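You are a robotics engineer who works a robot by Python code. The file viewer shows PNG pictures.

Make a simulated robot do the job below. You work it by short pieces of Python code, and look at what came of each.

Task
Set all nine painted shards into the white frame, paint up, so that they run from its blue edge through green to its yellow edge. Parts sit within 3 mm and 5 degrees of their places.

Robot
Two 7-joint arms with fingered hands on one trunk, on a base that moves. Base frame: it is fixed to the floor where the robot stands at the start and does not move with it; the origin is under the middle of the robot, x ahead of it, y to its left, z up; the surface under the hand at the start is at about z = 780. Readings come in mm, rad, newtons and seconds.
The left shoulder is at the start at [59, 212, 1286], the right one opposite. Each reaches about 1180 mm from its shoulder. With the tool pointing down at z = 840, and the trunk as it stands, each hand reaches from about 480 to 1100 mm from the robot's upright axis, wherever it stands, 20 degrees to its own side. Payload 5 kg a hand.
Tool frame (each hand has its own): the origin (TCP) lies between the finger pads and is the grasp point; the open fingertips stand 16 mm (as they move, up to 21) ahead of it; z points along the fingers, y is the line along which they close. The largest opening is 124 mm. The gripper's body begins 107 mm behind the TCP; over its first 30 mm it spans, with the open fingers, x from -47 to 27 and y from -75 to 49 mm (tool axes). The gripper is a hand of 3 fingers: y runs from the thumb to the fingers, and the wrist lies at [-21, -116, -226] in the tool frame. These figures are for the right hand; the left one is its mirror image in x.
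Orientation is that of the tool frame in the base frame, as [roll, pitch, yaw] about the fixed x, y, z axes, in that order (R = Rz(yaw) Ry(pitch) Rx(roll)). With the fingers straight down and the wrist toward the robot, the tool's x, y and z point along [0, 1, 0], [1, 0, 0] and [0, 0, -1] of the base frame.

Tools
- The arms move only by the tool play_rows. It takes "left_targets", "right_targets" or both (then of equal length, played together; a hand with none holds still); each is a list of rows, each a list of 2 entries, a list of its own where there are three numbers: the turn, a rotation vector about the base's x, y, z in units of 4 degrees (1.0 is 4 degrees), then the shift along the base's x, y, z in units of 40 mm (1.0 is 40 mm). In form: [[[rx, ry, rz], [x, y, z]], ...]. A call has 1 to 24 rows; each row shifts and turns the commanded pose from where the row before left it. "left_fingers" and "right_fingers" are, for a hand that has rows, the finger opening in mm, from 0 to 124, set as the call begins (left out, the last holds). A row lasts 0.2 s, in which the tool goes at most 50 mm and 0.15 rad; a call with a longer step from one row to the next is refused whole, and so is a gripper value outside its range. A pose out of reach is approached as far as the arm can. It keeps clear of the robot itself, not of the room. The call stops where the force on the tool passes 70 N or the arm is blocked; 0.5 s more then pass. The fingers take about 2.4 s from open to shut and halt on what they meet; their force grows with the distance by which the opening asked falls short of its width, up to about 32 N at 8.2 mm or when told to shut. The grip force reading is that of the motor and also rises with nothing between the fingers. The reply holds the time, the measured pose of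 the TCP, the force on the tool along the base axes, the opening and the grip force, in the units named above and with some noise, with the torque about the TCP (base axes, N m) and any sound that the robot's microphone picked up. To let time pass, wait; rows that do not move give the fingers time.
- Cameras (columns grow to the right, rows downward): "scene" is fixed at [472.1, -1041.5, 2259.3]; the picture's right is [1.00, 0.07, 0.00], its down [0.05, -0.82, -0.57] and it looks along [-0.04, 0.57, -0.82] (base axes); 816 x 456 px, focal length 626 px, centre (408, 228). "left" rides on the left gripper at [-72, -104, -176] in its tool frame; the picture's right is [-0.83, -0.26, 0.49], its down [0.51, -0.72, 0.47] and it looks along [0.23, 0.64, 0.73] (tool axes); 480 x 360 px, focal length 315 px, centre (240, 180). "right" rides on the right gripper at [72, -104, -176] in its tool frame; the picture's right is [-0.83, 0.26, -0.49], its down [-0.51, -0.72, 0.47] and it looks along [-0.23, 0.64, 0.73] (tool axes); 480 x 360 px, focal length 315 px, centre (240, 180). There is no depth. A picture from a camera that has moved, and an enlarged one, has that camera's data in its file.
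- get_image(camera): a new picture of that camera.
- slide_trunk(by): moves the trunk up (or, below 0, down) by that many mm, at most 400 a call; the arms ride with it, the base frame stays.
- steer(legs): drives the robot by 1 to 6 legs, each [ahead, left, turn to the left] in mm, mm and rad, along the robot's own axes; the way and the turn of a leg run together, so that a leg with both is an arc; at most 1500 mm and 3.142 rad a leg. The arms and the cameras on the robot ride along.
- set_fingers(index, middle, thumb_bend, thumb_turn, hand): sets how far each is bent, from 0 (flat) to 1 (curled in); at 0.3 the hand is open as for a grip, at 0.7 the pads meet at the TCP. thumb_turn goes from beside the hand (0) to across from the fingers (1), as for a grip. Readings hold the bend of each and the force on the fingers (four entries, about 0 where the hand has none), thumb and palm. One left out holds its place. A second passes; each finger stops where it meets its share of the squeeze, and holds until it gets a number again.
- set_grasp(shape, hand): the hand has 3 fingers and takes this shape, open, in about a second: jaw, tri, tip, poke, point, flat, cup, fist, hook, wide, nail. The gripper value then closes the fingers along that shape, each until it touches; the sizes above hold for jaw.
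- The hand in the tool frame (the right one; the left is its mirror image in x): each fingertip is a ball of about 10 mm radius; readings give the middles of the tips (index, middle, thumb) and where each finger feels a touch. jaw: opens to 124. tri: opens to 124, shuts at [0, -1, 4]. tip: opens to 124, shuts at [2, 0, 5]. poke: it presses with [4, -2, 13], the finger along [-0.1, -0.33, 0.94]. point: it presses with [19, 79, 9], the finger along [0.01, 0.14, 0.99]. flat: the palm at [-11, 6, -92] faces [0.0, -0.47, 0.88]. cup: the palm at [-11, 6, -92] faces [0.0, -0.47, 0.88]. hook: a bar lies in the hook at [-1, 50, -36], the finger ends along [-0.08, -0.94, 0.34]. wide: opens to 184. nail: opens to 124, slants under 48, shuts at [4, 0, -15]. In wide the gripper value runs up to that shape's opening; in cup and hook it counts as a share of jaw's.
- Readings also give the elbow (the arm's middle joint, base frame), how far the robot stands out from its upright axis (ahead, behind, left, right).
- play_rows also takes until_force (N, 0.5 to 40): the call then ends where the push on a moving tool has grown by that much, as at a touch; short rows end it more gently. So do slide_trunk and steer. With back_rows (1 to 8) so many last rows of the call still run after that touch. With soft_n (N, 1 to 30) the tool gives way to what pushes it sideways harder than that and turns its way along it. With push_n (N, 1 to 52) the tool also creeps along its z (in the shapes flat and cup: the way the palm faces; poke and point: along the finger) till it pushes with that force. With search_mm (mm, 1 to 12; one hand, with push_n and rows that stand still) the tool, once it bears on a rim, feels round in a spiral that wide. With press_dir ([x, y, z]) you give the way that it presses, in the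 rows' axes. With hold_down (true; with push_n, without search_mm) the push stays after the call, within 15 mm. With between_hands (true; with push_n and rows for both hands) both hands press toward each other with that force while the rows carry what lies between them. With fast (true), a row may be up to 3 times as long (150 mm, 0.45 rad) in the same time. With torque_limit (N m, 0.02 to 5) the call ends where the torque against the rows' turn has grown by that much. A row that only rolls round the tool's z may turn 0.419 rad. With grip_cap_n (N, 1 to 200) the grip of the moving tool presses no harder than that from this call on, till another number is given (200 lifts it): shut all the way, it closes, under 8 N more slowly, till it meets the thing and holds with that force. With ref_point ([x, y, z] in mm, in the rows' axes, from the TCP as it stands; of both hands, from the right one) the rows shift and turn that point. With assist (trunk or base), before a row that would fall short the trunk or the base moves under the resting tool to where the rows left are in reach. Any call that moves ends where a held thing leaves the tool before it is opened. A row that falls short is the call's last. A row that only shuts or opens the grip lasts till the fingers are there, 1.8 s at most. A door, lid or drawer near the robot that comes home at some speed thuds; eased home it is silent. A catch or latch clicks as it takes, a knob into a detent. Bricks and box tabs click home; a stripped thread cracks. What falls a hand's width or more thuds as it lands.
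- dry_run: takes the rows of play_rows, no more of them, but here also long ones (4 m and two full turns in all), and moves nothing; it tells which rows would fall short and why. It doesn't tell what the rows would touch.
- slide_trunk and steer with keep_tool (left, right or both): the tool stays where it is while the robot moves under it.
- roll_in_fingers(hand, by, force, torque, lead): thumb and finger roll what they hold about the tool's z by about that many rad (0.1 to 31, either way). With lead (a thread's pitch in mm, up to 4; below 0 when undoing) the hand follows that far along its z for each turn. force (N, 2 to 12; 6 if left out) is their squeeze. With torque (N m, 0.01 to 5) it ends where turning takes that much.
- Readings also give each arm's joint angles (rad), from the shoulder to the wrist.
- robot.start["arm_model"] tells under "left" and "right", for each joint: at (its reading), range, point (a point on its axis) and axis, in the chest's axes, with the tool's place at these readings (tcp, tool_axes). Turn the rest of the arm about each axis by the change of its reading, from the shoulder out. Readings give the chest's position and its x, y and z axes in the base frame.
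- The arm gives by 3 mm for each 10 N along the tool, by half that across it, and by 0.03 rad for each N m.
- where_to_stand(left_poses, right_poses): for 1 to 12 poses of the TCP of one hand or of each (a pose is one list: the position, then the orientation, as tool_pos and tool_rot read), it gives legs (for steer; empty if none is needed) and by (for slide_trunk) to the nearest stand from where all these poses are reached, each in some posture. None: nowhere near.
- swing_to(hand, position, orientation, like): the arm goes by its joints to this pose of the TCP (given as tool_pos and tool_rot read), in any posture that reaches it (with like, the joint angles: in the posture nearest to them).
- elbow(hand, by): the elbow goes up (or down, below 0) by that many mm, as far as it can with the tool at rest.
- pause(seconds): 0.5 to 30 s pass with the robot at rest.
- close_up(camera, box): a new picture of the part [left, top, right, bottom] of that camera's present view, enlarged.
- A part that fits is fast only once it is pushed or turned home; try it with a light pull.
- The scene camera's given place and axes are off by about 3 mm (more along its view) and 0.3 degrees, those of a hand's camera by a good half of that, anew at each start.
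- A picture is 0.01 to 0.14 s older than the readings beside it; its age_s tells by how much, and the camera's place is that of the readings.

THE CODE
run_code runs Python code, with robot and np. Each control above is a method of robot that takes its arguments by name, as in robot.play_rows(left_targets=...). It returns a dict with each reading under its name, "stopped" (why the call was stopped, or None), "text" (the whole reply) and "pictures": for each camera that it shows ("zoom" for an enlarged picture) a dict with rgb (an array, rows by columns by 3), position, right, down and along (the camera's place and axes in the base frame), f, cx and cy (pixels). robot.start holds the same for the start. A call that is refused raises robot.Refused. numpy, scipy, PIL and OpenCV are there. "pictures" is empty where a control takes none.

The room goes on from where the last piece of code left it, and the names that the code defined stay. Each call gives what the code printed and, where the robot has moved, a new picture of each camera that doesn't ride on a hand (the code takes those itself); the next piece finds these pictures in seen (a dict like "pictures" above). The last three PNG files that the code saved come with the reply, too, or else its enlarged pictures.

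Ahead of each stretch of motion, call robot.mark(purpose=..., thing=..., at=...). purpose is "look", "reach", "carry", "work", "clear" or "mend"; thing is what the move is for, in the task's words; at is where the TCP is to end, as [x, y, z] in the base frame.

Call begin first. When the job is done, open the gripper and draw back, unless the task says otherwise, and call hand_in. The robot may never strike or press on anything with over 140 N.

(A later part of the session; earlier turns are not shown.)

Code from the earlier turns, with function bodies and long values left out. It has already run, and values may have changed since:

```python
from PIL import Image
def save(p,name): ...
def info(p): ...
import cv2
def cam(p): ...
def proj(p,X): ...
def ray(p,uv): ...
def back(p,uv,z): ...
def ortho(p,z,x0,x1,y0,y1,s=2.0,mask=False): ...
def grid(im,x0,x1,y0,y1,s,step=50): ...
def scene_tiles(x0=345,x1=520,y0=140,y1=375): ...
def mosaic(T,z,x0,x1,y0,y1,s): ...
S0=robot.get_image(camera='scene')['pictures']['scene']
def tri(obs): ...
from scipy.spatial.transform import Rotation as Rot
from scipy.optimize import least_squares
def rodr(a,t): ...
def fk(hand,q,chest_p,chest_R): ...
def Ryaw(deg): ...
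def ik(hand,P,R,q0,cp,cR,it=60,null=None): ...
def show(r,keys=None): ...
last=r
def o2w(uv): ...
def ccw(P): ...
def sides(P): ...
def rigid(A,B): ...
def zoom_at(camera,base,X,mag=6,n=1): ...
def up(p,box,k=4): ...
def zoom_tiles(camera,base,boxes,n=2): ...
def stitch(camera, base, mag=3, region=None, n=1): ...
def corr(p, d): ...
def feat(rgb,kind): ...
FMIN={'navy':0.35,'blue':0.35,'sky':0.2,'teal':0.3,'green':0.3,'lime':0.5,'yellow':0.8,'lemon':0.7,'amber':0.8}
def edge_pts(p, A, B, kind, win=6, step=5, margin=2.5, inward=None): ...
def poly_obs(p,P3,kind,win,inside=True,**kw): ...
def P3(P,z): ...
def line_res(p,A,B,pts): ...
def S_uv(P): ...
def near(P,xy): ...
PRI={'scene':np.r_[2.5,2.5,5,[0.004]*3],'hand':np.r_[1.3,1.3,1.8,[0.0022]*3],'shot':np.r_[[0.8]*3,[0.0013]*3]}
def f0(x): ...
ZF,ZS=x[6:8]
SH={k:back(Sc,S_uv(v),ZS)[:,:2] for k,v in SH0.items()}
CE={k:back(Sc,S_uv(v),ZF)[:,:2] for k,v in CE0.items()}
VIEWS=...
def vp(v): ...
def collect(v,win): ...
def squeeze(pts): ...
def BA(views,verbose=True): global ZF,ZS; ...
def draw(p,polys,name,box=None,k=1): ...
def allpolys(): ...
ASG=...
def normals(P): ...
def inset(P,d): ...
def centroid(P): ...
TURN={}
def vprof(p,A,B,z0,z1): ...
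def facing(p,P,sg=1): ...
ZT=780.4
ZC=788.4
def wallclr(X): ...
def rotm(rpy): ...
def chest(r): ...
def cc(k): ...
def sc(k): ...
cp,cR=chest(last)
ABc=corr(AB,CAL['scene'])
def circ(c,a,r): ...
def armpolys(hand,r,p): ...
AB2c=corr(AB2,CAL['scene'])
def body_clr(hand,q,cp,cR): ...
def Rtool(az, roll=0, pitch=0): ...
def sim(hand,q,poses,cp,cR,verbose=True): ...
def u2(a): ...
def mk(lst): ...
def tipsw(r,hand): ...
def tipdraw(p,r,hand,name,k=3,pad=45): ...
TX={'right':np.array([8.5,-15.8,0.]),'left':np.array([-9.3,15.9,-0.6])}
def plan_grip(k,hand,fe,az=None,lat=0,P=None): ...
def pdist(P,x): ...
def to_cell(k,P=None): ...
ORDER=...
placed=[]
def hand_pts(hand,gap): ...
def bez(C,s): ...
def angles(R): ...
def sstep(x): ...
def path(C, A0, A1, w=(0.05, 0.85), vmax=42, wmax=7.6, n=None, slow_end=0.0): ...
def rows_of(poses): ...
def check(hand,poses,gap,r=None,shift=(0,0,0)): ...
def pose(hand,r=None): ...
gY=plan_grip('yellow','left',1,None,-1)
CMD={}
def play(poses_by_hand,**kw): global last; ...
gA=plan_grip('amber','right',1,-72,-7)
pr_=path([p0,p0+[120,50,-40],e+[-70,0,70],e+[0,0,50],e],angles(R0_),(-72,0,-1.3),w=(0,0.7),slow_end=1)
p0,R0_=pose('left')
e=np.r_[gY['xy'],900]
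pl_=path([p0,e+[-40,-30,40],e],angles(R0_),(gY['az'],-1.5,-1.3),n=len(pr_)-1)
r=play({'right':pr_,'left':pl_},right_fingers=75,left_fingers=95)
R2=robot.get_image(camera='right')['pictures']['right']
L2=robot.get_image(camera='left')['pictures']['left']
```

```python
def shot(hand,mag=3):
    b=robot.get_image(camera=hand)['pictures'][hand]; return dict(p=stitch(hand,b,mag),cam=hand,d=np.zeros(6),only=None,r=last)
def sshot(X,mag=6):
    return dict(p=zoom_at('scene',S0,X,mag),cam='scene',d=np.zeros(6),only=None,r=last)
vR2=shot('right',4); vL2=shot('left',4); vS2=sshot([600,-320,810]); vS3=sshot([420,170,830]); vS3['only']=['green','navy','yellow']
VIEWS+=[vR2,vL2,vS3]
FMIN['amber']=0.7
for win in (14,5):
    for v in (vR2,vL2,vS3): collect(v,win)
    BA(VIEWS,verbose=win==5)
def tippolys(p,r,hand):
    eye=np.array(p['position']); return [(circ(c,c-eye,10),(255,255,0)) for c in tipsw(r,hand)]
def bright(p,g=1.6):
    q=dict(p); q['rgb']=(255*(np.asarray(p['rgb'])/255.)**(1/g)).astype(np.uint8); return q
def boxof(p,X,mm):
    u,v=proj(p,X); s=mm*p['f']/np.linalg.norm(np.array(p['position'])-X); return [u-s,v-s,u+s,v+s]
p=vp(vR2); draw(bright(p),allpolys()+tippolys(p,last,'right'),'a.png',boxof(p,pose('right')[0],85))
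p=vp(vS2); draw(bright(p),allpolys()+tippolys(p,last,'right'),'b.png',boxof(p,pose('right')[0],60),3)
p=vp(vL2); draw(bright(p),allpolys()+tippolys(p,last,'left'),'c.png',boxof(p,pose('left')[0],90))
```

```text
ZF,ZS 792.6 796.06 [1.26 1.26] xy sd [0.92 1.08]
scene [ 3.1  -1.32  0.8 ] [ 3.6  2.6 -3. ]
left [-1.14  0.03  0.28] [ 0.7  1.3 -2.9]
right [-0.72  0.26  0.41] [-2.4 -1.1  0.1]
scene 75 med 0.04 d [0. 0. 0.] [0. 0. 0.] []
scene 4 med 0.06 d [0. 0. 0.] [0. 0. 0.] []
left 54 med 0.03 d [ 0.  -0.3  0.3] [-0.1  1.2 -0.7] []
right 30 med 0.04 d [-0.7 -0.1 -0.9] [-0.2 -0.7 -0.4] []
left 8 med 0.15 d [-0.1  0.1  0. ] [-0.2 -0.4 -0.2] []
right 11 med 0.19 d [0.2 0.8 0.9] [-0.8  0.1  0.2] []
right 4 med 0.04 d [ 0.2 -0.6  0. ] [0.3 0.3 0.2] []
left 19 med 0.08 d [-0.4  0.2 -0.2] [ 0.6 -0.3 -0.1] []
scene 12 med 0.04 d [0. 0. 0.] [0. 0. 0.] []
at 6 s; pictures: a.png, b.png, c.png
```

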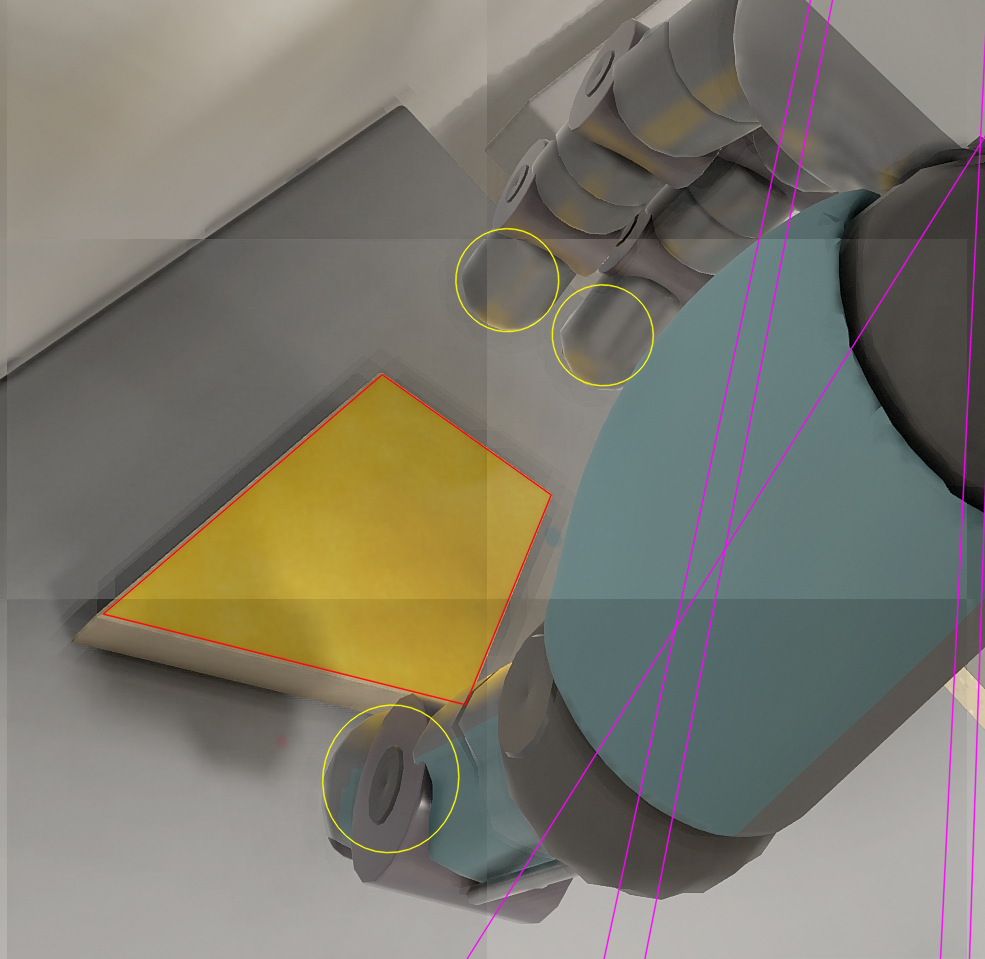

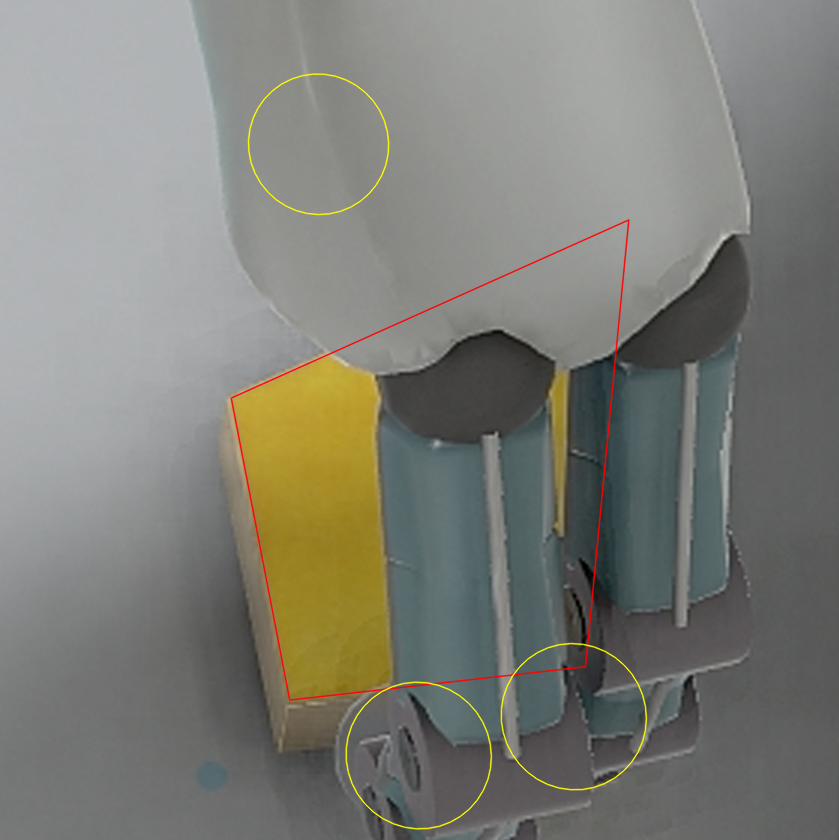

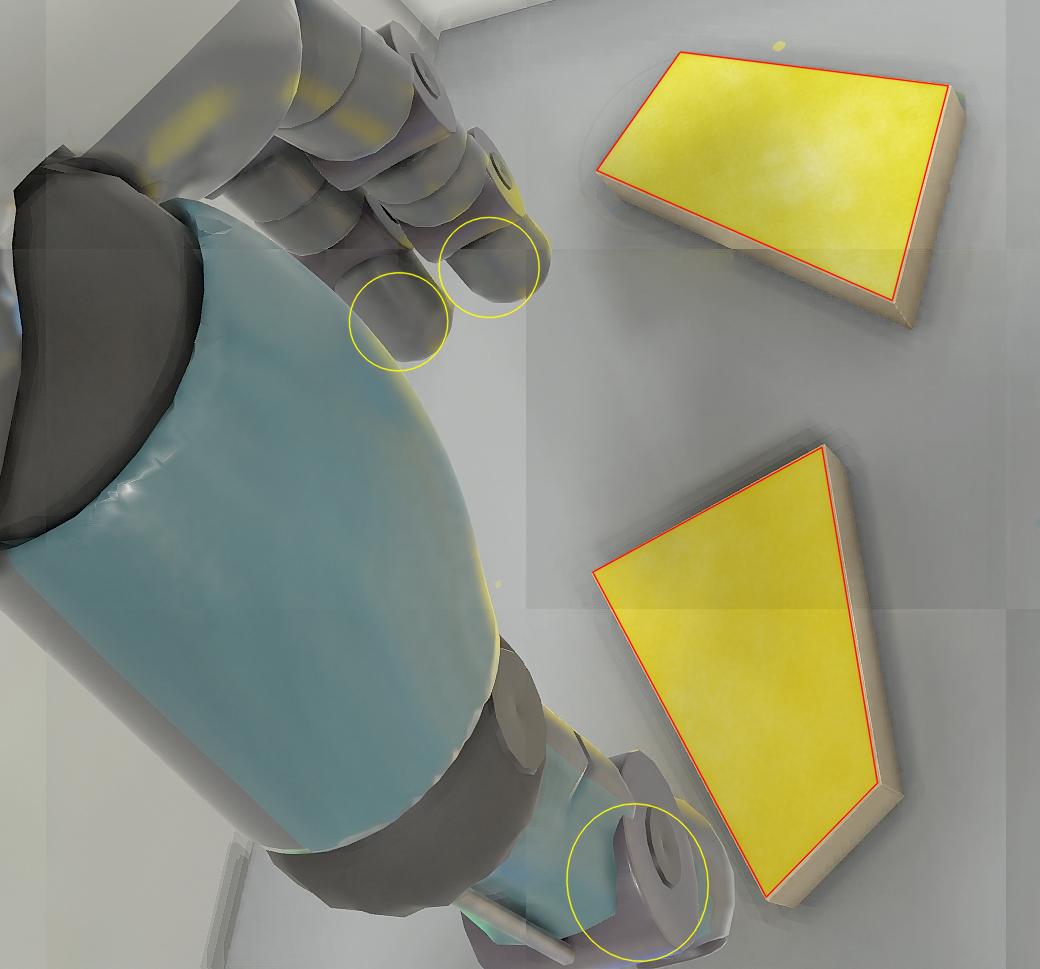

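```python
VIEWS[4]['r']=VIEWS[5]['r']=robot.start
r1={'left_tool_pos':[332.8,20.7,973.6],'left_tool_rot':[3.14,-0.001,1.569],'right_tool_pos':[266.7,-425.9,1013.6],'right_tool_rot':[3.141,0.001,1.568],'left_fingertips':robot.start['left_fingertips'],'right_fingertips':robot.start['right_fingertips']}
VIEWS[2]['r']=VIEWS[3]['r']=r1
Ms=[]
for v in VIEWS:
    if v['cam']=='scene': continue
    tp,R=pose(v['cam'],v['r']); c=cam(v['p']); M=c['R']@R; t=R.T@(c['P']-tp)
    if v['cam']=='left': M=M*[-1,1,1]; M[0]*=-1
    Ms.append(M); print(v['cam'],t.round(1),M.round(3).tolist())
U,_,Vt=np.linalg.svd(np.mean(Ms,0)); MR=U@Vt; ML=MR*[-1,1,1]; ML[0]*=-1; print(MR.round(4))
MOUNT={'right':(np.array([72.,-104,-176]),MR),'left':(np.array([-72.,-104,-176]),ML)}
def toolpose(v):
    c=cam(corr(v['p'],v['d'])); t,M=MOUNT[v['cam']]; R=c['R'].T@M; return c['P']-R@t,R
def tips_v(v):
    tp,R=toolpose(v); return tp+np.array(v['r'][v['cam']+'_fingertips'])@R.T
def tippolys_v(v,rad=10):
    eye=np.array(vp(v)['position']); return [(circ(c,c-eye,rad),(255,255,0)) for c in tips_v(v)]
for v in VIEWS:
    if v['cam']!='scene': print(v['cam'],toolpose(v)[0].round(1),pose(v['cam'],v['r'])[0])
print(CMD['left'][0],CMD['right'][0],tips_v(vR2).round(1))
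ims=[]
for v in (vR2,VIEWS[3],vL2,VIEWS[2]):
    p=vp(v); draw(bright(p),tippolys_v(v),'t.png',None,2); im=np.array(Image.open('t.png')); T=tips_v(v)
    u,w=(proj(p,T[:2].mean(0))*2).astype(int); a=im[w-200:w+200,u-240:u+240]
    u,w=(proj(p,T[2])*2).astype(int); b=np.zeros((400,480,3),np.uint8); bb=im[w-200:w+200,u-240:u+240]; b[:bb.shape[0]]=bb; ims.append(np.r_[a,b])
Image.fromarray(np.concatenate(ims,1)).save('a.png')
```

```text
left [ -71.9 -105.  -175.7] [[-0.83, 0.262, -0.492], [-0.507, -0.722, 0.471], [-0.232, 0.641, 0.732]]
right [  72.7 -105.2 -176.7] [[-0.831, 0.26, -0.492], [-0.506, -0.721, 0.474], [-0.231, 0.642, 0.731]]
left [ -73.  -104.5 -178.4] [[-0.831, 0.262, -0.491], [-0.506, -0.722, 0.471], [-0.231, 0.64, 0.733]]
right [  73.4 -105.3 -176.9] [[-0.831, 0.262, -0.49], [-0.506, -0.721, 0.473], [-0.23, 0.641, 0.732]]
right [  71.1 -105.8 -176.4] [[-0.832, 0.261, -0.49], [-0.505, -0.722, 0.473], [-0.23, 0.641, 0.732]]
left [ -74.1 -103.8 -176.8] [[-0.831, 0.262, -0.491], [-0.506, -0.722, 0.471], [-0.231, 0.64, 0.733]]
[[-0.831   0.2615 -0.491 ]
 [-0.5061 -0.7217  0.4722]
 [-0.2308  0.6409  0.7321]]
left [332.1  20.7 973.2] [332.8  20.7 973.6]
right [ 265.  -424.4 1014.8] [ 266.7 -425.9 1013.6]
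left [582.8 141.9 974.6] [583.6 142.5 972.3]
right [ 517.8 -303.4 1013.6] [ 519.1 -304.2 1013.8]
right [ 606.3 -315.4  825.4] [ 607.2 -316.3  824.7]
left [469.3 121.1 899.2] [468.6 122.8 898.2]
[469.45792364 120.40432013 900.        ] [ 607.19394286 -317.76245333  824.        ] [[ 628.2 -357.2  821. ]
 [ 606.7 -364.6  821.1]
 [ 592.1 -269.8  820. ]]
at 6 s; pictures: a.png
```

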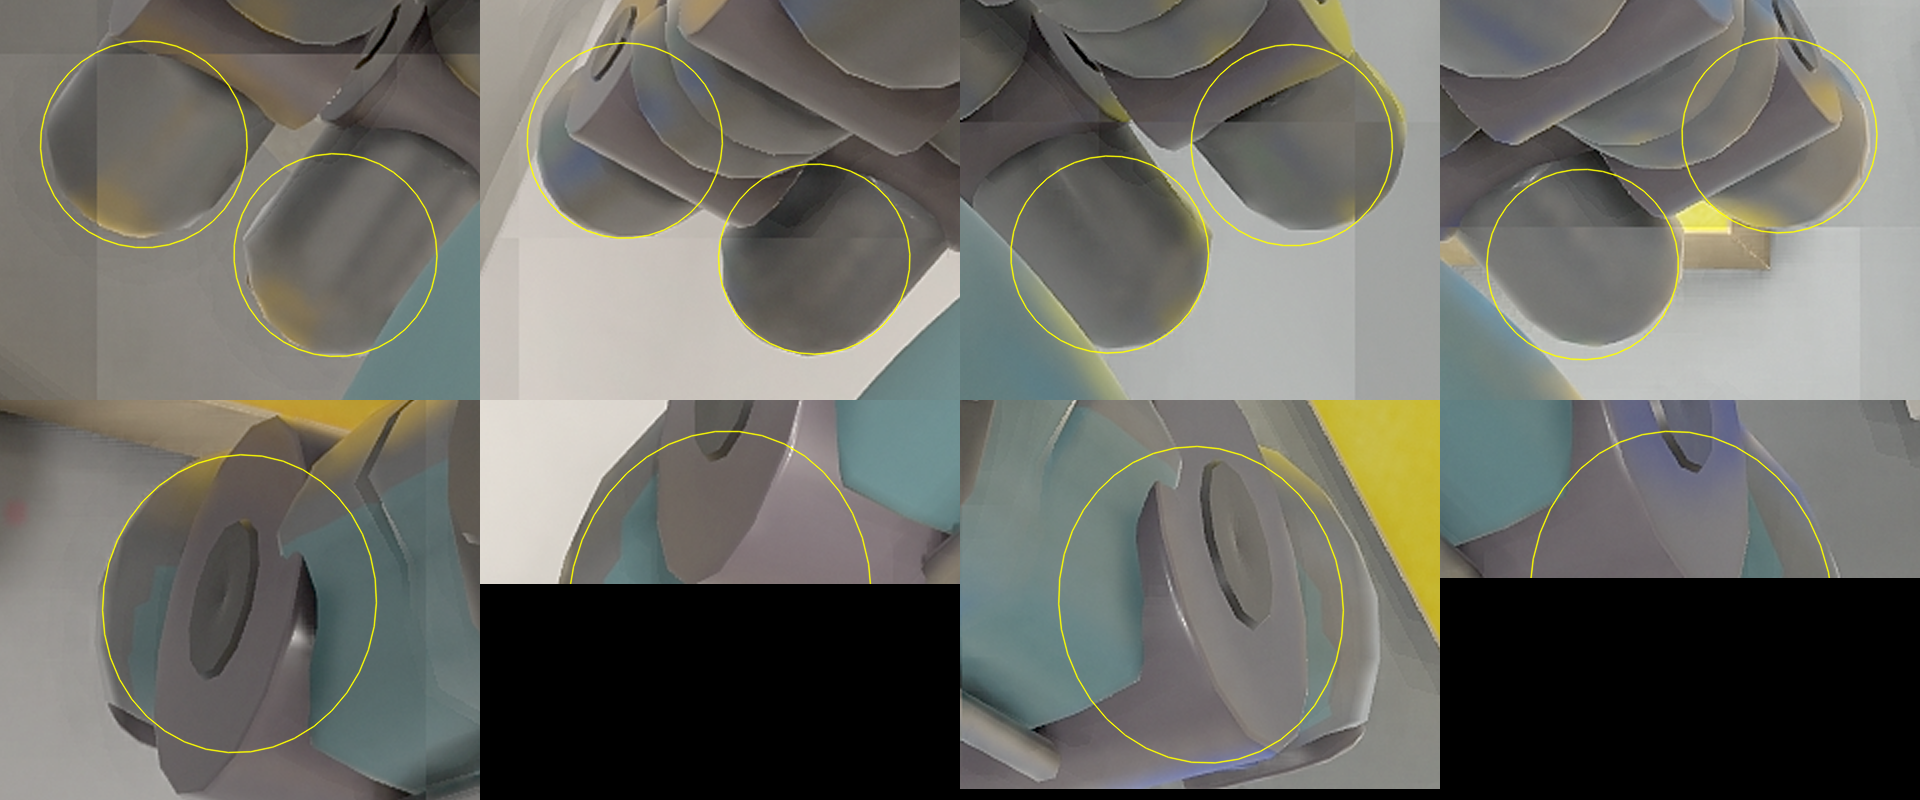

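```python
def setZ():
    global ZT,ZC
    ZT=ZS-16.15; ZC=ZF-4.7
setZ()
def line(p0,R0,p1,R1,n):
    i=np.arange(n)+0.5; v=np.minimum(1,np.minimum(i/1.2,(n-i)/2.0)); s=np.r_[0,np.cumsum(v)]/v.sum(); w=Rot.from_matrix(R1@R0.T).as_rotvec()
    return [(p0+(p1-p0)*t,Rot.from_rotvec(w*t).as_matrix()@R0) for t in s]
def still(hand,n=1): return [CMD[hand]]*(n+1)
gA=plan_grip('amber','right',1,-72,-7); tp,R=toolpose(vR2); tgt=np.r_[gA['xy'],ZT+13.3+5.0]; print(tp,tgt)
robot.mark(purpose='reach',thing='amber-yellow shard',at=tgt.tolist())
r=play({'right':line(tp,R,tgt,R,5)},until_force=4)
if r['stopped'] is None:
    r=play({'right':still('right')},right_fingers=0,grip_cap_n=8)
    print(r['text'])
vR3=shot('right',4); p=vp(vR3); draw(bright(p),[(P3(SH['amber'],ZS),(255,0,0))]+tippolys_v(vR3),'a.png',boxof(p,pose('right')[0],75))
vS=sshot([605,-320,800]); p=vp(vS); draw(bright(p),[(P3(SH['amber'],ZS),(255,0,0))],'b.png',boxof(p,pose('right')[0],70),3)
```

```text
[ 606.29471644 -315.38405486  825.43715079] [ 607.72534119 -316.92081188  798.2052298 ]
right pos [ 609.3 -318.6  797.6] err [ 1.6 -1.7 -0.6] ang [-72.    0.1  -1.2] rot err [0.02 0.08 0.02] F [0.4, -0.2, 0.0] gap 74.7 grip 0.0
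   tips [[7.9, 46.4, 5.4], [-14.8, 46.8, 5.3], [0.6, -47.8, 4.4]] bend [0.46, 0.46, 0.46, 0.99] ff [0.0, 0.1, 0.0, 0.0, 0.1, 0.0] elbow [218.7, -492.5, 1095.7] q [1.517, 0.408, -1.375, 1.197, 0.586, -1.731, 2.025]
stopped: None ['time: 8.1', "right joints allow a turn about the tool's z of: [1.222, -3.316]"]
right pos [ 609.2 -318.3  797.7] err [ 1.5 -1.4 -0.5] ang [-72.   -0.   -1.2] rot err [ 0.05 -0.03  0.02] F [-0.3, 0.0, 0.1] gap 52.0 grip 7.5
   tips [[7.7, 34.9, 5.2], [-15.3, 32.0, 3.4], [0.1, -38.3, 4.2]] bend [0.54, 0.56, 0.53, 1.0] ff [3.0, 0.3, 0.1, 0.0, 3.5, 0.0] elbow [217.5, -492.9, 1096.1] q [1.515, 0.41, -1.375, 1.199, 0.586, -1.731, 2.025]
stopped: None ['time: 9.6', "right joints allow a turn about the tool's z of: [1.222, -3.316]"]
time: 9.6
left_tool_pos: [468.4, 122.8, 897.9]
left_tool_rot: [3.121, -0.025, 1.981]
left_force: [-0.4, -0.3, 0.7]
left_mean force: [-0.12, -0.11, -0.11]
left_torque: [0.02, 0.02, 0.0]
left_finger_gap: 96.8
left_finger_force: 0.0
left_shape: jaw
left_bend: [0.39, 0.4, 0.39, 0.99]
left_finger forces: [0.0, 0.0, 0.1, 0.0, 0.0, 0.0]
left_fingertips: [[-7.2, 56.8, 4.9], [15.2, 57.2, 5.2], [0.3, -57.8, 3.9]]
left_joint angles: [0.763, 0.23, -0.18, 1.97, -0.089, -1.738, 0.534]
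left_elbow: [10.7, 190.1, 862.1]
right_tool_pos: [609.2, -318.3, 797.7]
right_tool_rot: [3.121, 0.0, 0.314]
right_force: [-0.3, 0.0, 0.1]
right_mean force: [0.01, 0.05, 0.01]
right_torque: [0.01, 0.03, 0.01]
right_finger_gap: 52.0
right_finger_force: 7.5
right_shape: jaw
right_bend: [0.54, 0.56, 0.53, 1.0]
right_finger forces: [3.0, 0.3, 0.1, 0.0, 3.5, 0.0]
right_fingertips: [[7.7, 34.9, 5.2], [-15.3, 32.0, 3.4], [0.1, -38.3, 4.2]]
right_touch: [[10.2, 27.0, 5.2], [-14.2, 23.2, 4.3], [2.1, -29.7, 4.2]]
right_joint angles: [1.515, 0.41, -1.375, 1.199, 0.586, -1.731, 2.025]
right_elbow: [217.5, -492.9, 1096.1]
right joints allow a turn about the tool's z of: [1.222, -3.316]
trunk travel left (down, up): [-477.0, 87.0]
robot x, y, heading: [-251.6, -116.9, -0.002]
stands out: [909.0, 260.0, 389.0, 459.0]
chest position: [-211.0, -120.0, 1295.7]
chest axes: [[0.9227, -0.0018, -0.3856], [0.0019, 1.0, 0.0], [0.3856, -0.0007, 0.9227]]
at 10 s; pictures: scene, a.png, b.png
```

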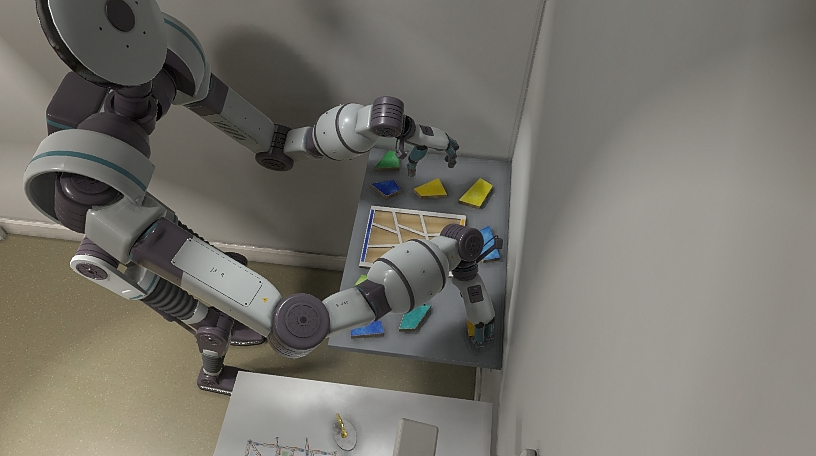

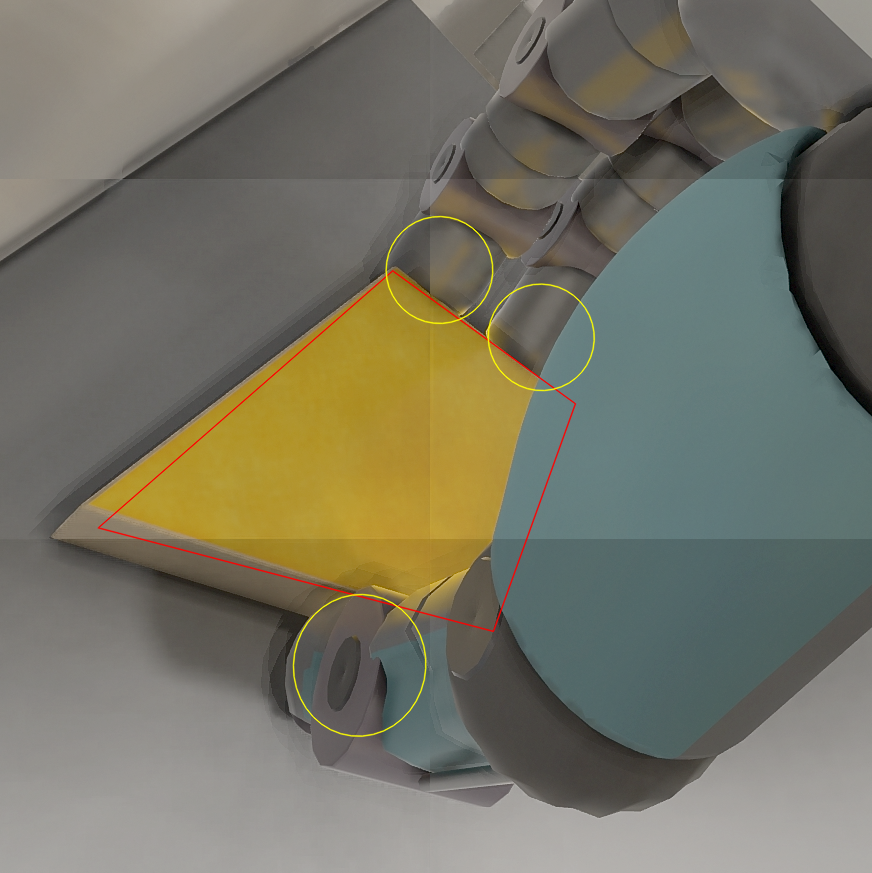

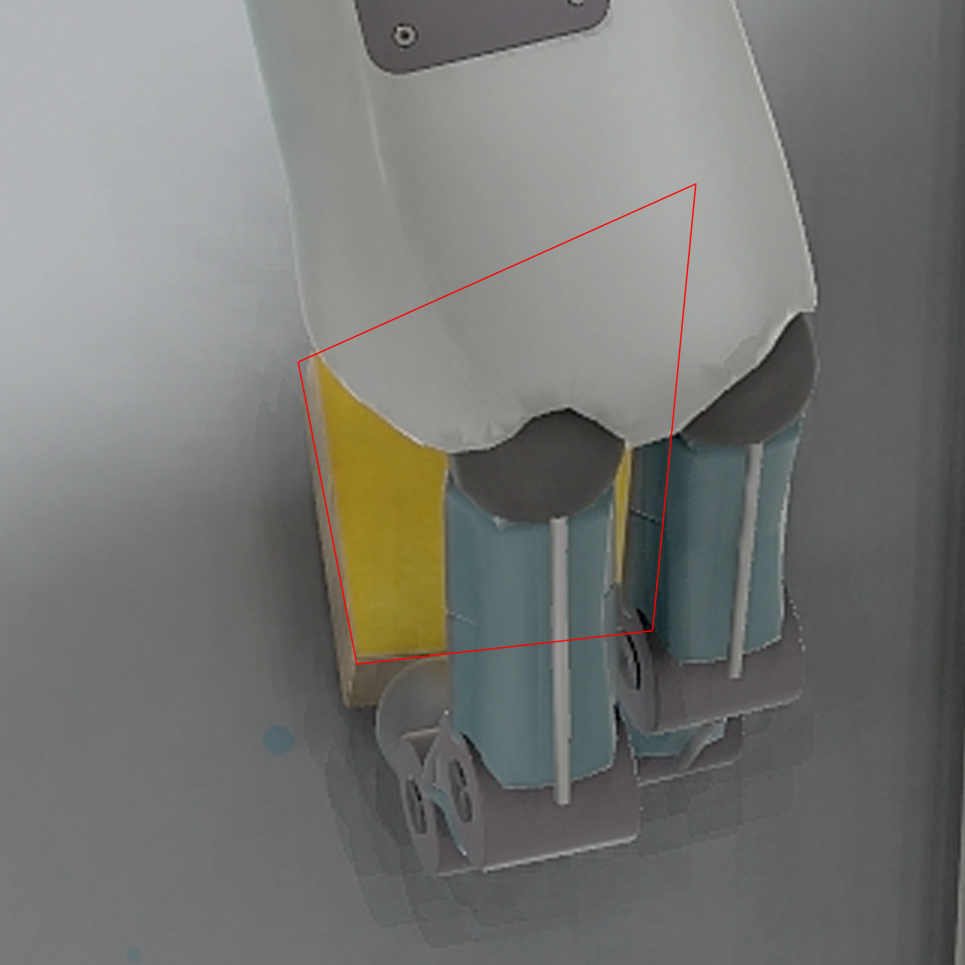

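```python
MODEL={}; GOAL={}
def setgoals():
    for k,c in ASG.items():
        P=inset(CE[c],1.55); GOAL[k]=centroid(P); MODEL[k]=np.c_[P-GOAL[k],np.zeros(4)]
setgoals()
def Rz(deg): return Rot.from_euler('z',deg,degrees=True).as_matrix()
POSE={}
for k in SH:
    th,R,t,e=rigid(MODEL[k][:,:2],SH[k]); POSE[k]=(np.r_[t,ZS],Rz(np.degrees(th)))
def wpoly(k,ps=None):
    t,R=ps or POSE[k]; return t+MODEL[k]@R.T
def prism(k,ps=None):
    t,R=ps or POSE[k]; P=inset(MODEL[k][:,:2],-0.5); return t+np.r_[P3(P,-0.2),P3(P,-16.15)]@R.T
PLACED=[]
def hull(p,X):
    c=cam(p)
    if ((X-c['P'])@c['R'][2]).min()<20: return None
    return cv2.convexHull(proj(p,X).astype(np.float32))
def collect2(v,win,movers,win_m=None,skip=()):
    p=vp(v); obs=[]; H=[h for h in (hull(p,prism(k)) for k in POSE) if h is not None]; wm=win_m or win
    Hm=[h for h in (hull(p,prism(k)) for k in movers) if h is not None]
    def vis(pts,Hs,mg):
        return pts[[all(cv2.pointPolygonTest(h,(float(a),float(b)),True)<-mg for h in Hs) for a,b in pts]] if len(pts) else pts
    for k in POSE:
        if k in skip: continue
        for i,pts in enumerate(poly_obs(p,wpoly(k),k,wm if k in movers else win)):
            if k not in movers: pts=vis(pts,Hm,4)
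            if len(pts)>=4: obs.append((k,i,pts))
    for k,P in CE.items():
        for i,pts in enumerate(poly_obs(p,P3(P,ZF),'white',win,inside=(k=='frame'))):
            pts=vis(pts,H,4)
            if len(pts)>=5: obs.append((k,i,pts))
    v['obs']=obs
def fit(views,movers,wins=((12,30),(6,10),(4,4)),frame=False,verbose=True,skip=()):
    # movers: {name: sd of [x,y,z, rx,ry,rz]} about the present POSE
    mk_=list(movers); hv=[v for v in views if v['cam']!='scene']; P0={k:POSE[k] for k in mk_}; CE_0={k:P.copy() for k,P in CE.items()}; fc=CE['frame'].mean(0)
    x=np.r_[np.concatenate([v['d'] for v in hv]+[np.zeros(0)]),np.zeros(6*len(mk_)),np.zeros(3 if frame else 0)]; n0=6*len(hv)
    def setx(x):
        for j,v in enumerate(hv): v['d']=x[6*j:6*j+6].copy()
        for j,k in enumerate(mk_):
            d=x[n0+6*j:n0+6*j+6]; POSE[k]=(P0[k][0]+d[:3],Rot.from_rotvec(d[3:]).as_matrix()@P0[k][1])
        if frame:
            R=Rz(np.degrees(x[-1]))[:2,:2]
            for k in CE: CE[k]=(CE_0[k]-fc)@R.T+fc+x[-3:-1]
    for win,wm in wins:
        setx(x); pre=[]
        for v in views:
            sc_=1 if v['cam']!='scene' else 0.5
            collect2(v,max(3,int(win*sc_)),mk_,max(3,int(wm*sc_)),skip); sq=[squeeze(o[2]) for o in v['obs']]
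            pre.append((np.array([q[0] for q in sq]).reshape(-1,2,2),np.array([q[1] for q in sq])))
        def f(x,parts=False):
            setx(x); res=[v['d']/PRI['shot'] for v in hv]+[x[n0+6*j:n0+6*j+6]/movers[k] for j,k in enumerate(mk_)]
            if frame: res.append(x[-3:]/[3,3,0.03])
            W={k:wpoly(k) for k in POSE}; W.update({k:P3(P,ZF) for k,P in CE.items()}); pr=[]
            for v,(pts,wt) in zip(views,pre):
                if not len(wt): pr.append(np.zeros((0,2))); continue
                p=vp(v); a=proj(p,np.array([W[o[0]][o[1]] for o in v['obs']])); b=proj(p,np.array([W[o[0]][(o[1]+1)%4] for o in v['obs']])); t=(b-a)/np.linalg.norm(b-a,axis=1)[:,None]
                e=((pts-a[:,None])*np.c_[-t[:,1],t[:,0]][:,None]).sum(2); pr.append(e); r=(e*wt[:,None]/0.35).ravel(); c2=4 if win<6 else 100
                res.append(np.sign(r)*np.sqrt(c2*np.log1p(r*r/c2)))
            return pr if parts else np.concatenate(res)
        s=least_squares(f,x,x_scale='jac',max_nfev=40); x=s.x
    E=f(x,True); sd=np.sqrt(np.diag(np.linalg.inv(s.jac.T@s.jac)))
    if verbose:
        for v,e in zip(views,E):
            print(' ',v['cam'],len(e),'edges; d',v['d'][:3].round(1),(v['d'][3:]*1000).round(1),'movers',[(o[0][:2]+str(o[1]),len(o[2]),round(float(np.abs(ee).max()),1)) for o,ee in zip(v['obs'],e) if o[0] in mk_],'bad',[(o[0],o[1],round(float(np.abs(ee).max()),1)) for o,ee in zip(v['obs'],e) if np.abs(ee).max()>1.2 and o[0] not in mk_])
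        for j,k in enumerate(mk_): print(' ',k,rep(k),'sd',sd[n0+6*j:n0+6*j+3].round(2),np.degrees(sd[n0+6*j+3:n0+6*j+6]).round(2))
        if frame: print('  frame moved',x[-3:-1].round(2),np.degrees(x[-1]).round(2))
    if frame:
        for k,c in ASG.items(): GOAL[k]=centroid(inset(CE[c],1.55))
def frame_yaw(k): return np.degrees(rigid(MODEL[k][:,:2],inset(CE[ASG[k]],1.55))[0])
def rep(k):
    t,R=POSE[k]; yaw=np.degrees(np.arctan2(R[1,0],R[0,0])); B=prism(k)[4:]; C=CE[ASG[k]]; n=normals(C)
    clr=[round(float(((C[i]-B[:,:2])@n[i]).min()),2) for i in range(4)]
    return 'pos %s off %s yaw %.2f tilt %s bottoms-rim %s play %s'%(t.round(2),(B.mean(0)[:2]-inset(C,1.05).mean(0)).round(2),yaw-frame_yaw(k),np.degrees(R[:2,2]).round(2),(B[:,2]-ZF).round(1),clr)
FLAT=np.r_[4,4,0.15,0.002,0.002,0.12]
def polys2(ks=None): return [(wpoly(k),(255,0,0)) for k in (ks or POSE)]
fit([vR3,vS],{'amber':FLAT},skip=[k for k in SH if k!='amber'])
def inhand(k,v):
    tp,R=toolpose(v); t,Rs=POSE[k]; return R.T@(t-tp),R.T@Rs
HELD=inhand('amber',vR3); print(toolpose(vR3)[0],HELD[0],'tips above bottom',(tips_v(vR3)[:,2]-ZT).round(1))
p=vp(vR3); draw(bright(p),polys2(['amber'])+tippolys_v(vR3,9),'a.png',boxof(p,pose('right')[0],75))
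```

```text
right 3 edges; d [-0.5 -0.1 -0.2] [ 0.1 -0.3  0.2] movers [('am1', 33, 0.1), ('am2', 72, 0.1), ('am3', 54, 0.1)] bad []
  scene 2 edges; d [0. 0. 0.] [0. 0. 0.] movers [('am0', 18, 0.1), ('am1', 5, 0.2)] bad []
  amber pos [ 614.93 -310.93  796.06] off [  90.96 -184.32] yaw -78.34 tilt [ 0.02 -0.  ] bottoms-rim [-12.7 -12.7 -12.7 -12.7] play [-184.95, -99.49, 115.19, 36.85] sd [0.11 0.19 0.15] [0.11 0.11 0.12]
[ 609.20550583 -317.84248063  797.84499923] [ 7.5825852  -4.84494682  1.67535967] tips above bottom [13.4 15.2 13. ]
at 10 s; pictures: a.png
```

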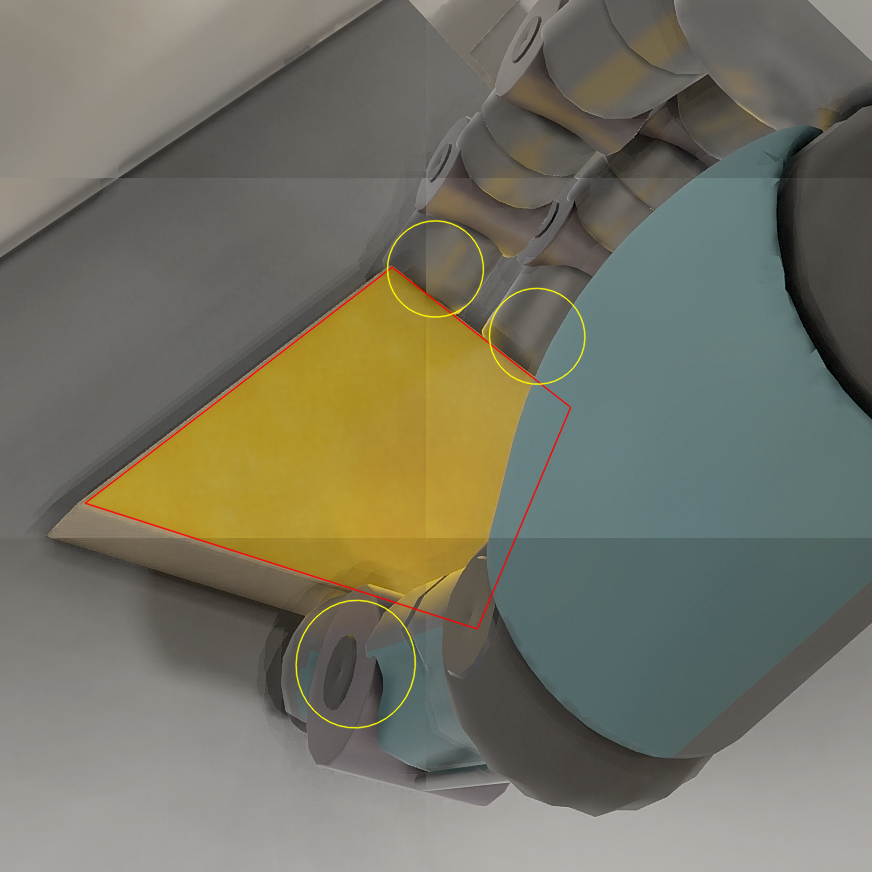

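```python
def tool_for(k,held,bottom,dxy=(0,0),R=None):
    Rs=Rz(frame_yaw(k)) if R is None else R; t=np.r_[GOAL[k]+dxy,bottom+16.15]; Rt=Rs@held[1].T; return t-Rt@held[0],Rt
def unwrap(A1,A0,turn):
    A1=np.array(A1); A1[0]+=360*np.round((A0[0]+turn-A1[0])/360); return A1
def carry_path(k,v,held,hover=6,lift=70,w=(0.12,0.85),via=None,**kw):
    tp,R=toolpose(v); e,Re=tool_for(k,held,ZF+hover); A0=angles(R); A1=unwrap(angles(Re),A0,TURN[k])
    C=[tp,tp+[0,0,lift*0.7],tp+[0,0,lift]+(e-tp)*[0.15,0.15,0]]+([np.array(via)] if via is not None else [])+[e+[0,0,lift*0.8]+(tp-e)*[0.1,0.1,0],e+[0,0,lift*0.5],e]
    return path(C,A0,A1,w=w,slow_end=1,**kw)
def lowest(k,ps,held):
    out=[]
    for p,R in ps:
        X=prism(k,(p+R@held[0],R@held[1])); out.append((int(X[:,0].mean()),int(X[:,1].mean()),int(X[:,2].min())))
    return out
def place_view(k,hand,held,tilt=0.03,name='a.png',wins=((14,24),(6,10),(4,4))):
    v=shot(hand,4); tp,R=toolpose(v); POSE[k]=(tp+R@held[0],R@held[1]); vs=sshot([430,-65,795])
    fit([v,vs],{k:np.r_[2,2,1.2,tilt,tilt,0.04]},wins=wins,frame=False)
    h=inhand(k,v); print('  tool',toolpose(v)[0].round(1),'held shift',(h[0]-held[0]).round(2),np.degrees(Rot.from_matrix(h[1]@held[1].T).as_rotvec()).round(2),'tips-rim',(tips_v(v)[:,2]-ZF).round(1))
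    pol=polys2([k])+[(prism(k)[4:],(0,255,0)),(P3(CE[ASG[k]],ZF),(255,0,255))]
    p=vp(v); draw(bright(p,1.3),pol,name,boxof(p,POSE[k][0],85)); p=vp(vs); draw(bright(p,1.3),pol,'b.png',boxof(p,POSE[k][0],75),3)
    return v,vs,h
ps=carry_path('amber',vR3,HELD,vmax=32,wmax=7); check('right',ps,56); print(lowest('amber',ps,HELD))
robot.mark(purpose='carry',thing='amber-yellow shard',at=ps[-1][0].tolist())
r=play({'right':ps})
v,vs,H2=place_view('amber','right',HELD)
```

```text
right rows 18 max step 24.2 6.3 err 0 {'el': 379, 'bul': 170, 'wr': 75, 'cam': 23, 'hand': 24} elbow [ 200. -550. 1120.] [ 1.56  0.55 -1.55  1.67  0.57 -1.13  1.23]
[(613, -312, 779), (613, -312, 788), (609, -304, 810), (603, -291, 823), (597, -277, 829), (591, -265, 834), (585, -253, 837), (579, -242, 839), (573, -231, 840), (568, -220, 841), (562, -209, 841), (556, -197, 841), (550, -186, 840), (544, -173, 839), (537, -159, 835), (529, -143, 828), (523, -131, 814), (522, -128, 802), (522, -128, 798)]
right pos [ 525.9 -132.5  814. ] err [-0.7  1.4 -2.5] ang [ 6.4  0.1 -1.2] rot err [-0.01 -0.03  0.14] F [-0.6, 0.6, 0.0] gap 50.3 grip 8.3
   tips [[9.1, 35.3, 4.7], [-15.2, 30.8, 3.9], [1.2, -38.5, 4.2]] bend [0.54, 0.56, 0.53, 1.0] ff [5.2, 2.0, 0.0, 0.1, 7.3, 0.0] elbow [197.1, -549.1, 1115.3] q [1.557, 0.546, -1.548, 1.669, 0.572, -1.124, 1.227]
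stopped: None ['time: 13.8', "right joints allow a turn about the tool's z of: [2.269, -3.665]"]
  right 29 edges; d [ 0.9 -0.1 -0.9] [-1.2  2.   3.7] movers [('am1', 24, 0.2), ('am2', 72, 0.0), ('am3', 53, 0.1)] bad []
  scene 21 edges; d [0. 0. 0.] [0. 0. 0.] movers [('am0', 19, 0.4), ('am1', 10, 0.3), ('am2', 23, 0.3), ('am3', 16, 0.3)] bad [('c01', 2, 2.7)]
  amber pos [ 520.11 -126.21  813.11] off [-0.73  0.78] yaw -0.40 tilt [-0.56 -0.26] bottoms-rim [4.1 4.5 4.7 4.2] play [1.58, 1.72, 0.22, 0.42] sd [0.08 0.05 0.14] [0.29 0.18 0.1 ]
  tool [ 524.9 -133.7  815.4] held shift [0.37 0.81 0.54] [-0.5   0.19  0.42] tips-rim [18.9 19.6 17.8]
at 14 s; pictures: scene, a.png, b.png
```

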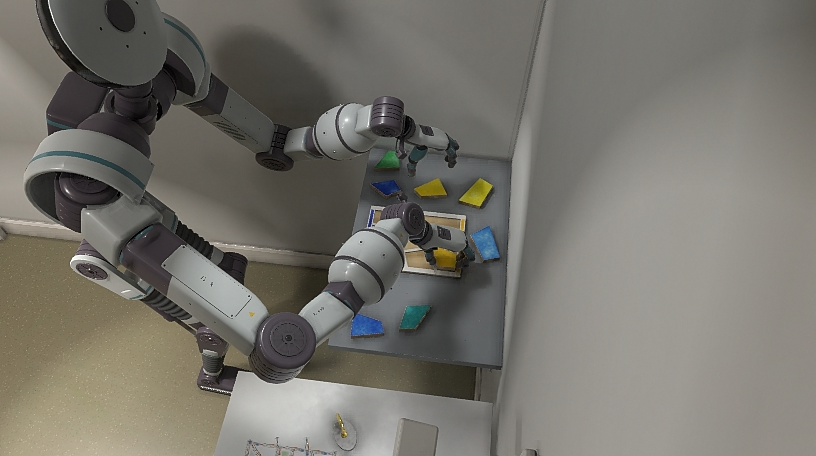

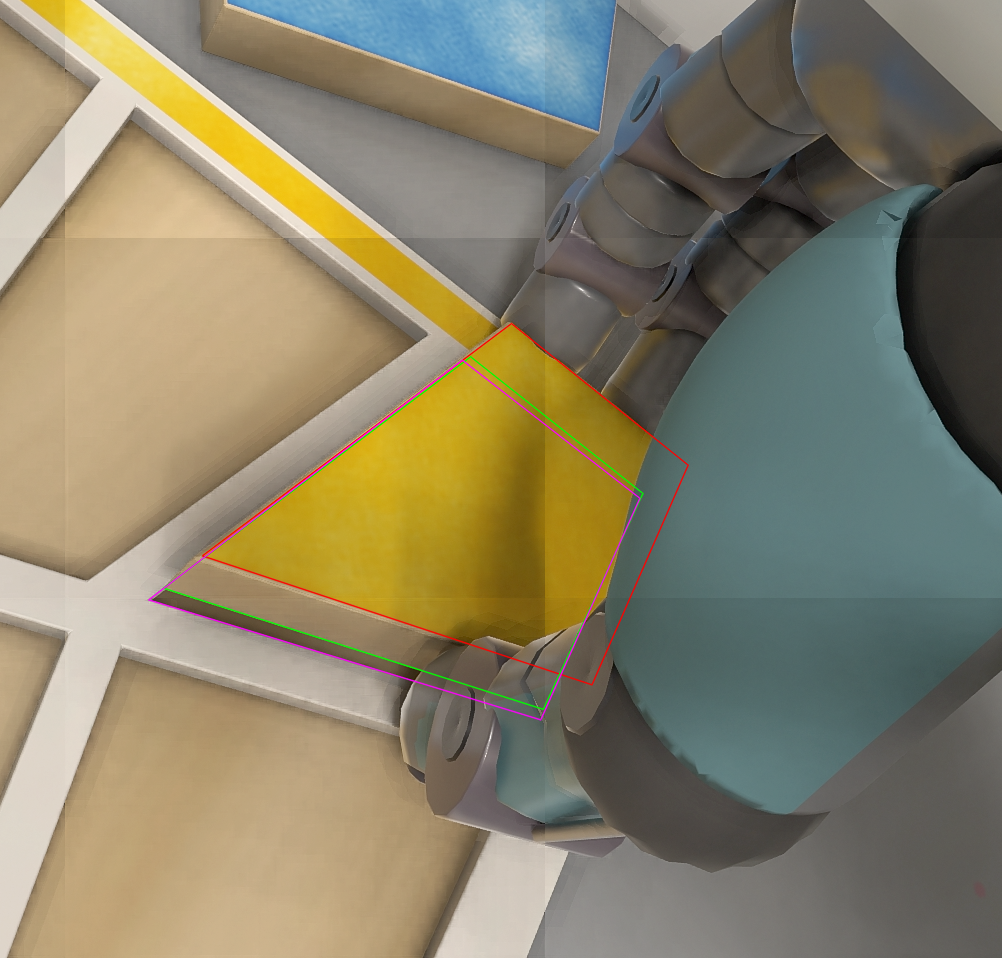

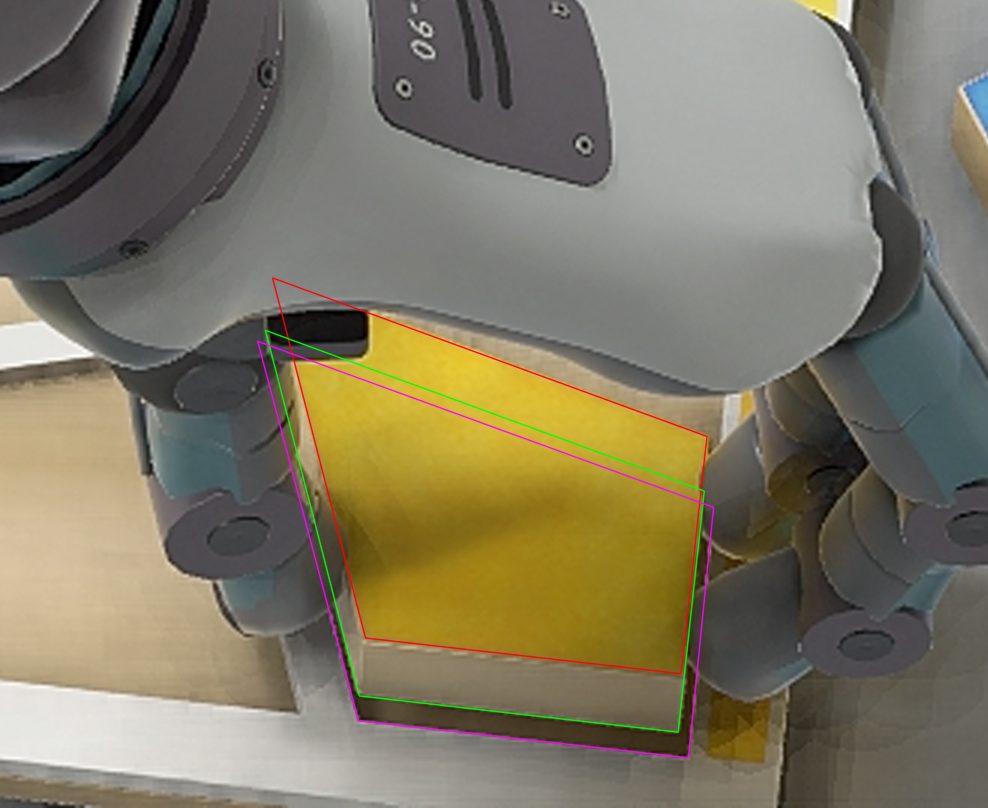

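```python
def insert_path(k,v,held,depth,level=True,steps=None,dxy=(0,0)):
    tp,R=toolpose(v); t,Rs=POSE[k]; b=t[2]-16.15
    Rg=Rz(frame_yaw(k)) if level else Rz(frame_yaw(k)-np.degrees(np.arctan2(Rs[1,0],Rs[0,0])))@Rs
    dxy=np.array(dxy)+Rg[:2,2]*16.15
    ps=[(tp,R)]; z1=max(ZF+2.2,b-2.5); zs=[z1]+list(np.linspace(z1,ZF-depth,steps or 4)[1:])
    return ps+[tool_for(k,held,z,dxy,Rg) for z in zs]
ps=insert_path('amber',v,H2,4.3); print(np.round(rows_of(ps),3).tolist())
robot.mark(purpose='carry',thing='amber-yellow shard',at=ps[-1][0].tolist())
r=play({'right':ps},until_force=3)
v,vs,H3=place_view('amber','right',H2,wins=((14,14),(4,4)))
```

```text
[[[-0.065, 0.141, 0.099], [0.024, -0.017, -0.054]], [[-0.0, -0.0, 0.0], [0.0, 0.0, -0.054]], [[-0.0, -0.0, 0.0], [0.0, 0.0, -0.054]], [[-0.0, -0.0, 0.0], [0.0, 0.0, -0.054]]]
right pos [ 526.3 -134.3  808.7] err [0.4 0.1 2. ] ang [ 6.5 -0.1 -0.7] rot err [ 0.36  0.03 -0.16] F [0.3, 0.5, 0.6] gap 50.3 grip 7.7
   tips [[9.1, 35.3, 4.7], [-15.2, 30.8, 3.9], [1.2, -38.5, 4.2]] bend [0.54, 0.56, 0.53, 1.0] ff [6.4, 1.9, 0.0, 0.0, 7.4, 0.1] elbow [198.9, -550.6, 1117.9] q [1.562, 0.545, -1.562, 1.656, 0.581, -1.11, 1.227]
stopped: stopped in row 4 (right hand): the force on the tool changed by as much as was asked; the commanded pose now lies on the row's line, as far along as the tool got ['time: 15.5', "right joints allow a turn about the tool's z of: [2.269, -3.491]", "stopped in row 4 (right hand): the force on the tool changed by as much as was asked; the commanded pose now lies on the row's line, as far along as the tool got"]
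  right 29 edges; d [-0.2  0.2 -1. ] [-0.2 -0.9  1.6] movers [('am1', 24, 0.1), ('am2', 72, 0.0), ('am3', 53, 0.1)] bad []
  scene 21 edges; d [0. 0. 0.] [0. 0. 0.] movers [('am0', 19, 0.3), ('am1', 11, 0.4), ('am2', 22, 0.2), ('am3', 17, 0.3)] bad [('c01', 2, 1.8)]
  amber pos [ 520.95 -127.52  807.66] off [ 0.   -0.54] yaw -0.18 tilt [-0.13 -0.2 ] bottoms-rim [-1.2 -1.1 -1.  -1.1] play [0.42, 0.96, 1.41, 0.85] sd [0.08 0.05 0.14] [0.28 0.18 0.1 ]
  tool [ 525.9 -134.9  810. ] held shift [-0.02 -0.07  0.04] [ 0.01 -0.04 -0.03] tips-rim [13.2 13.9 12.6]
at 15 s; pictures: scene, a.png, b.png
```

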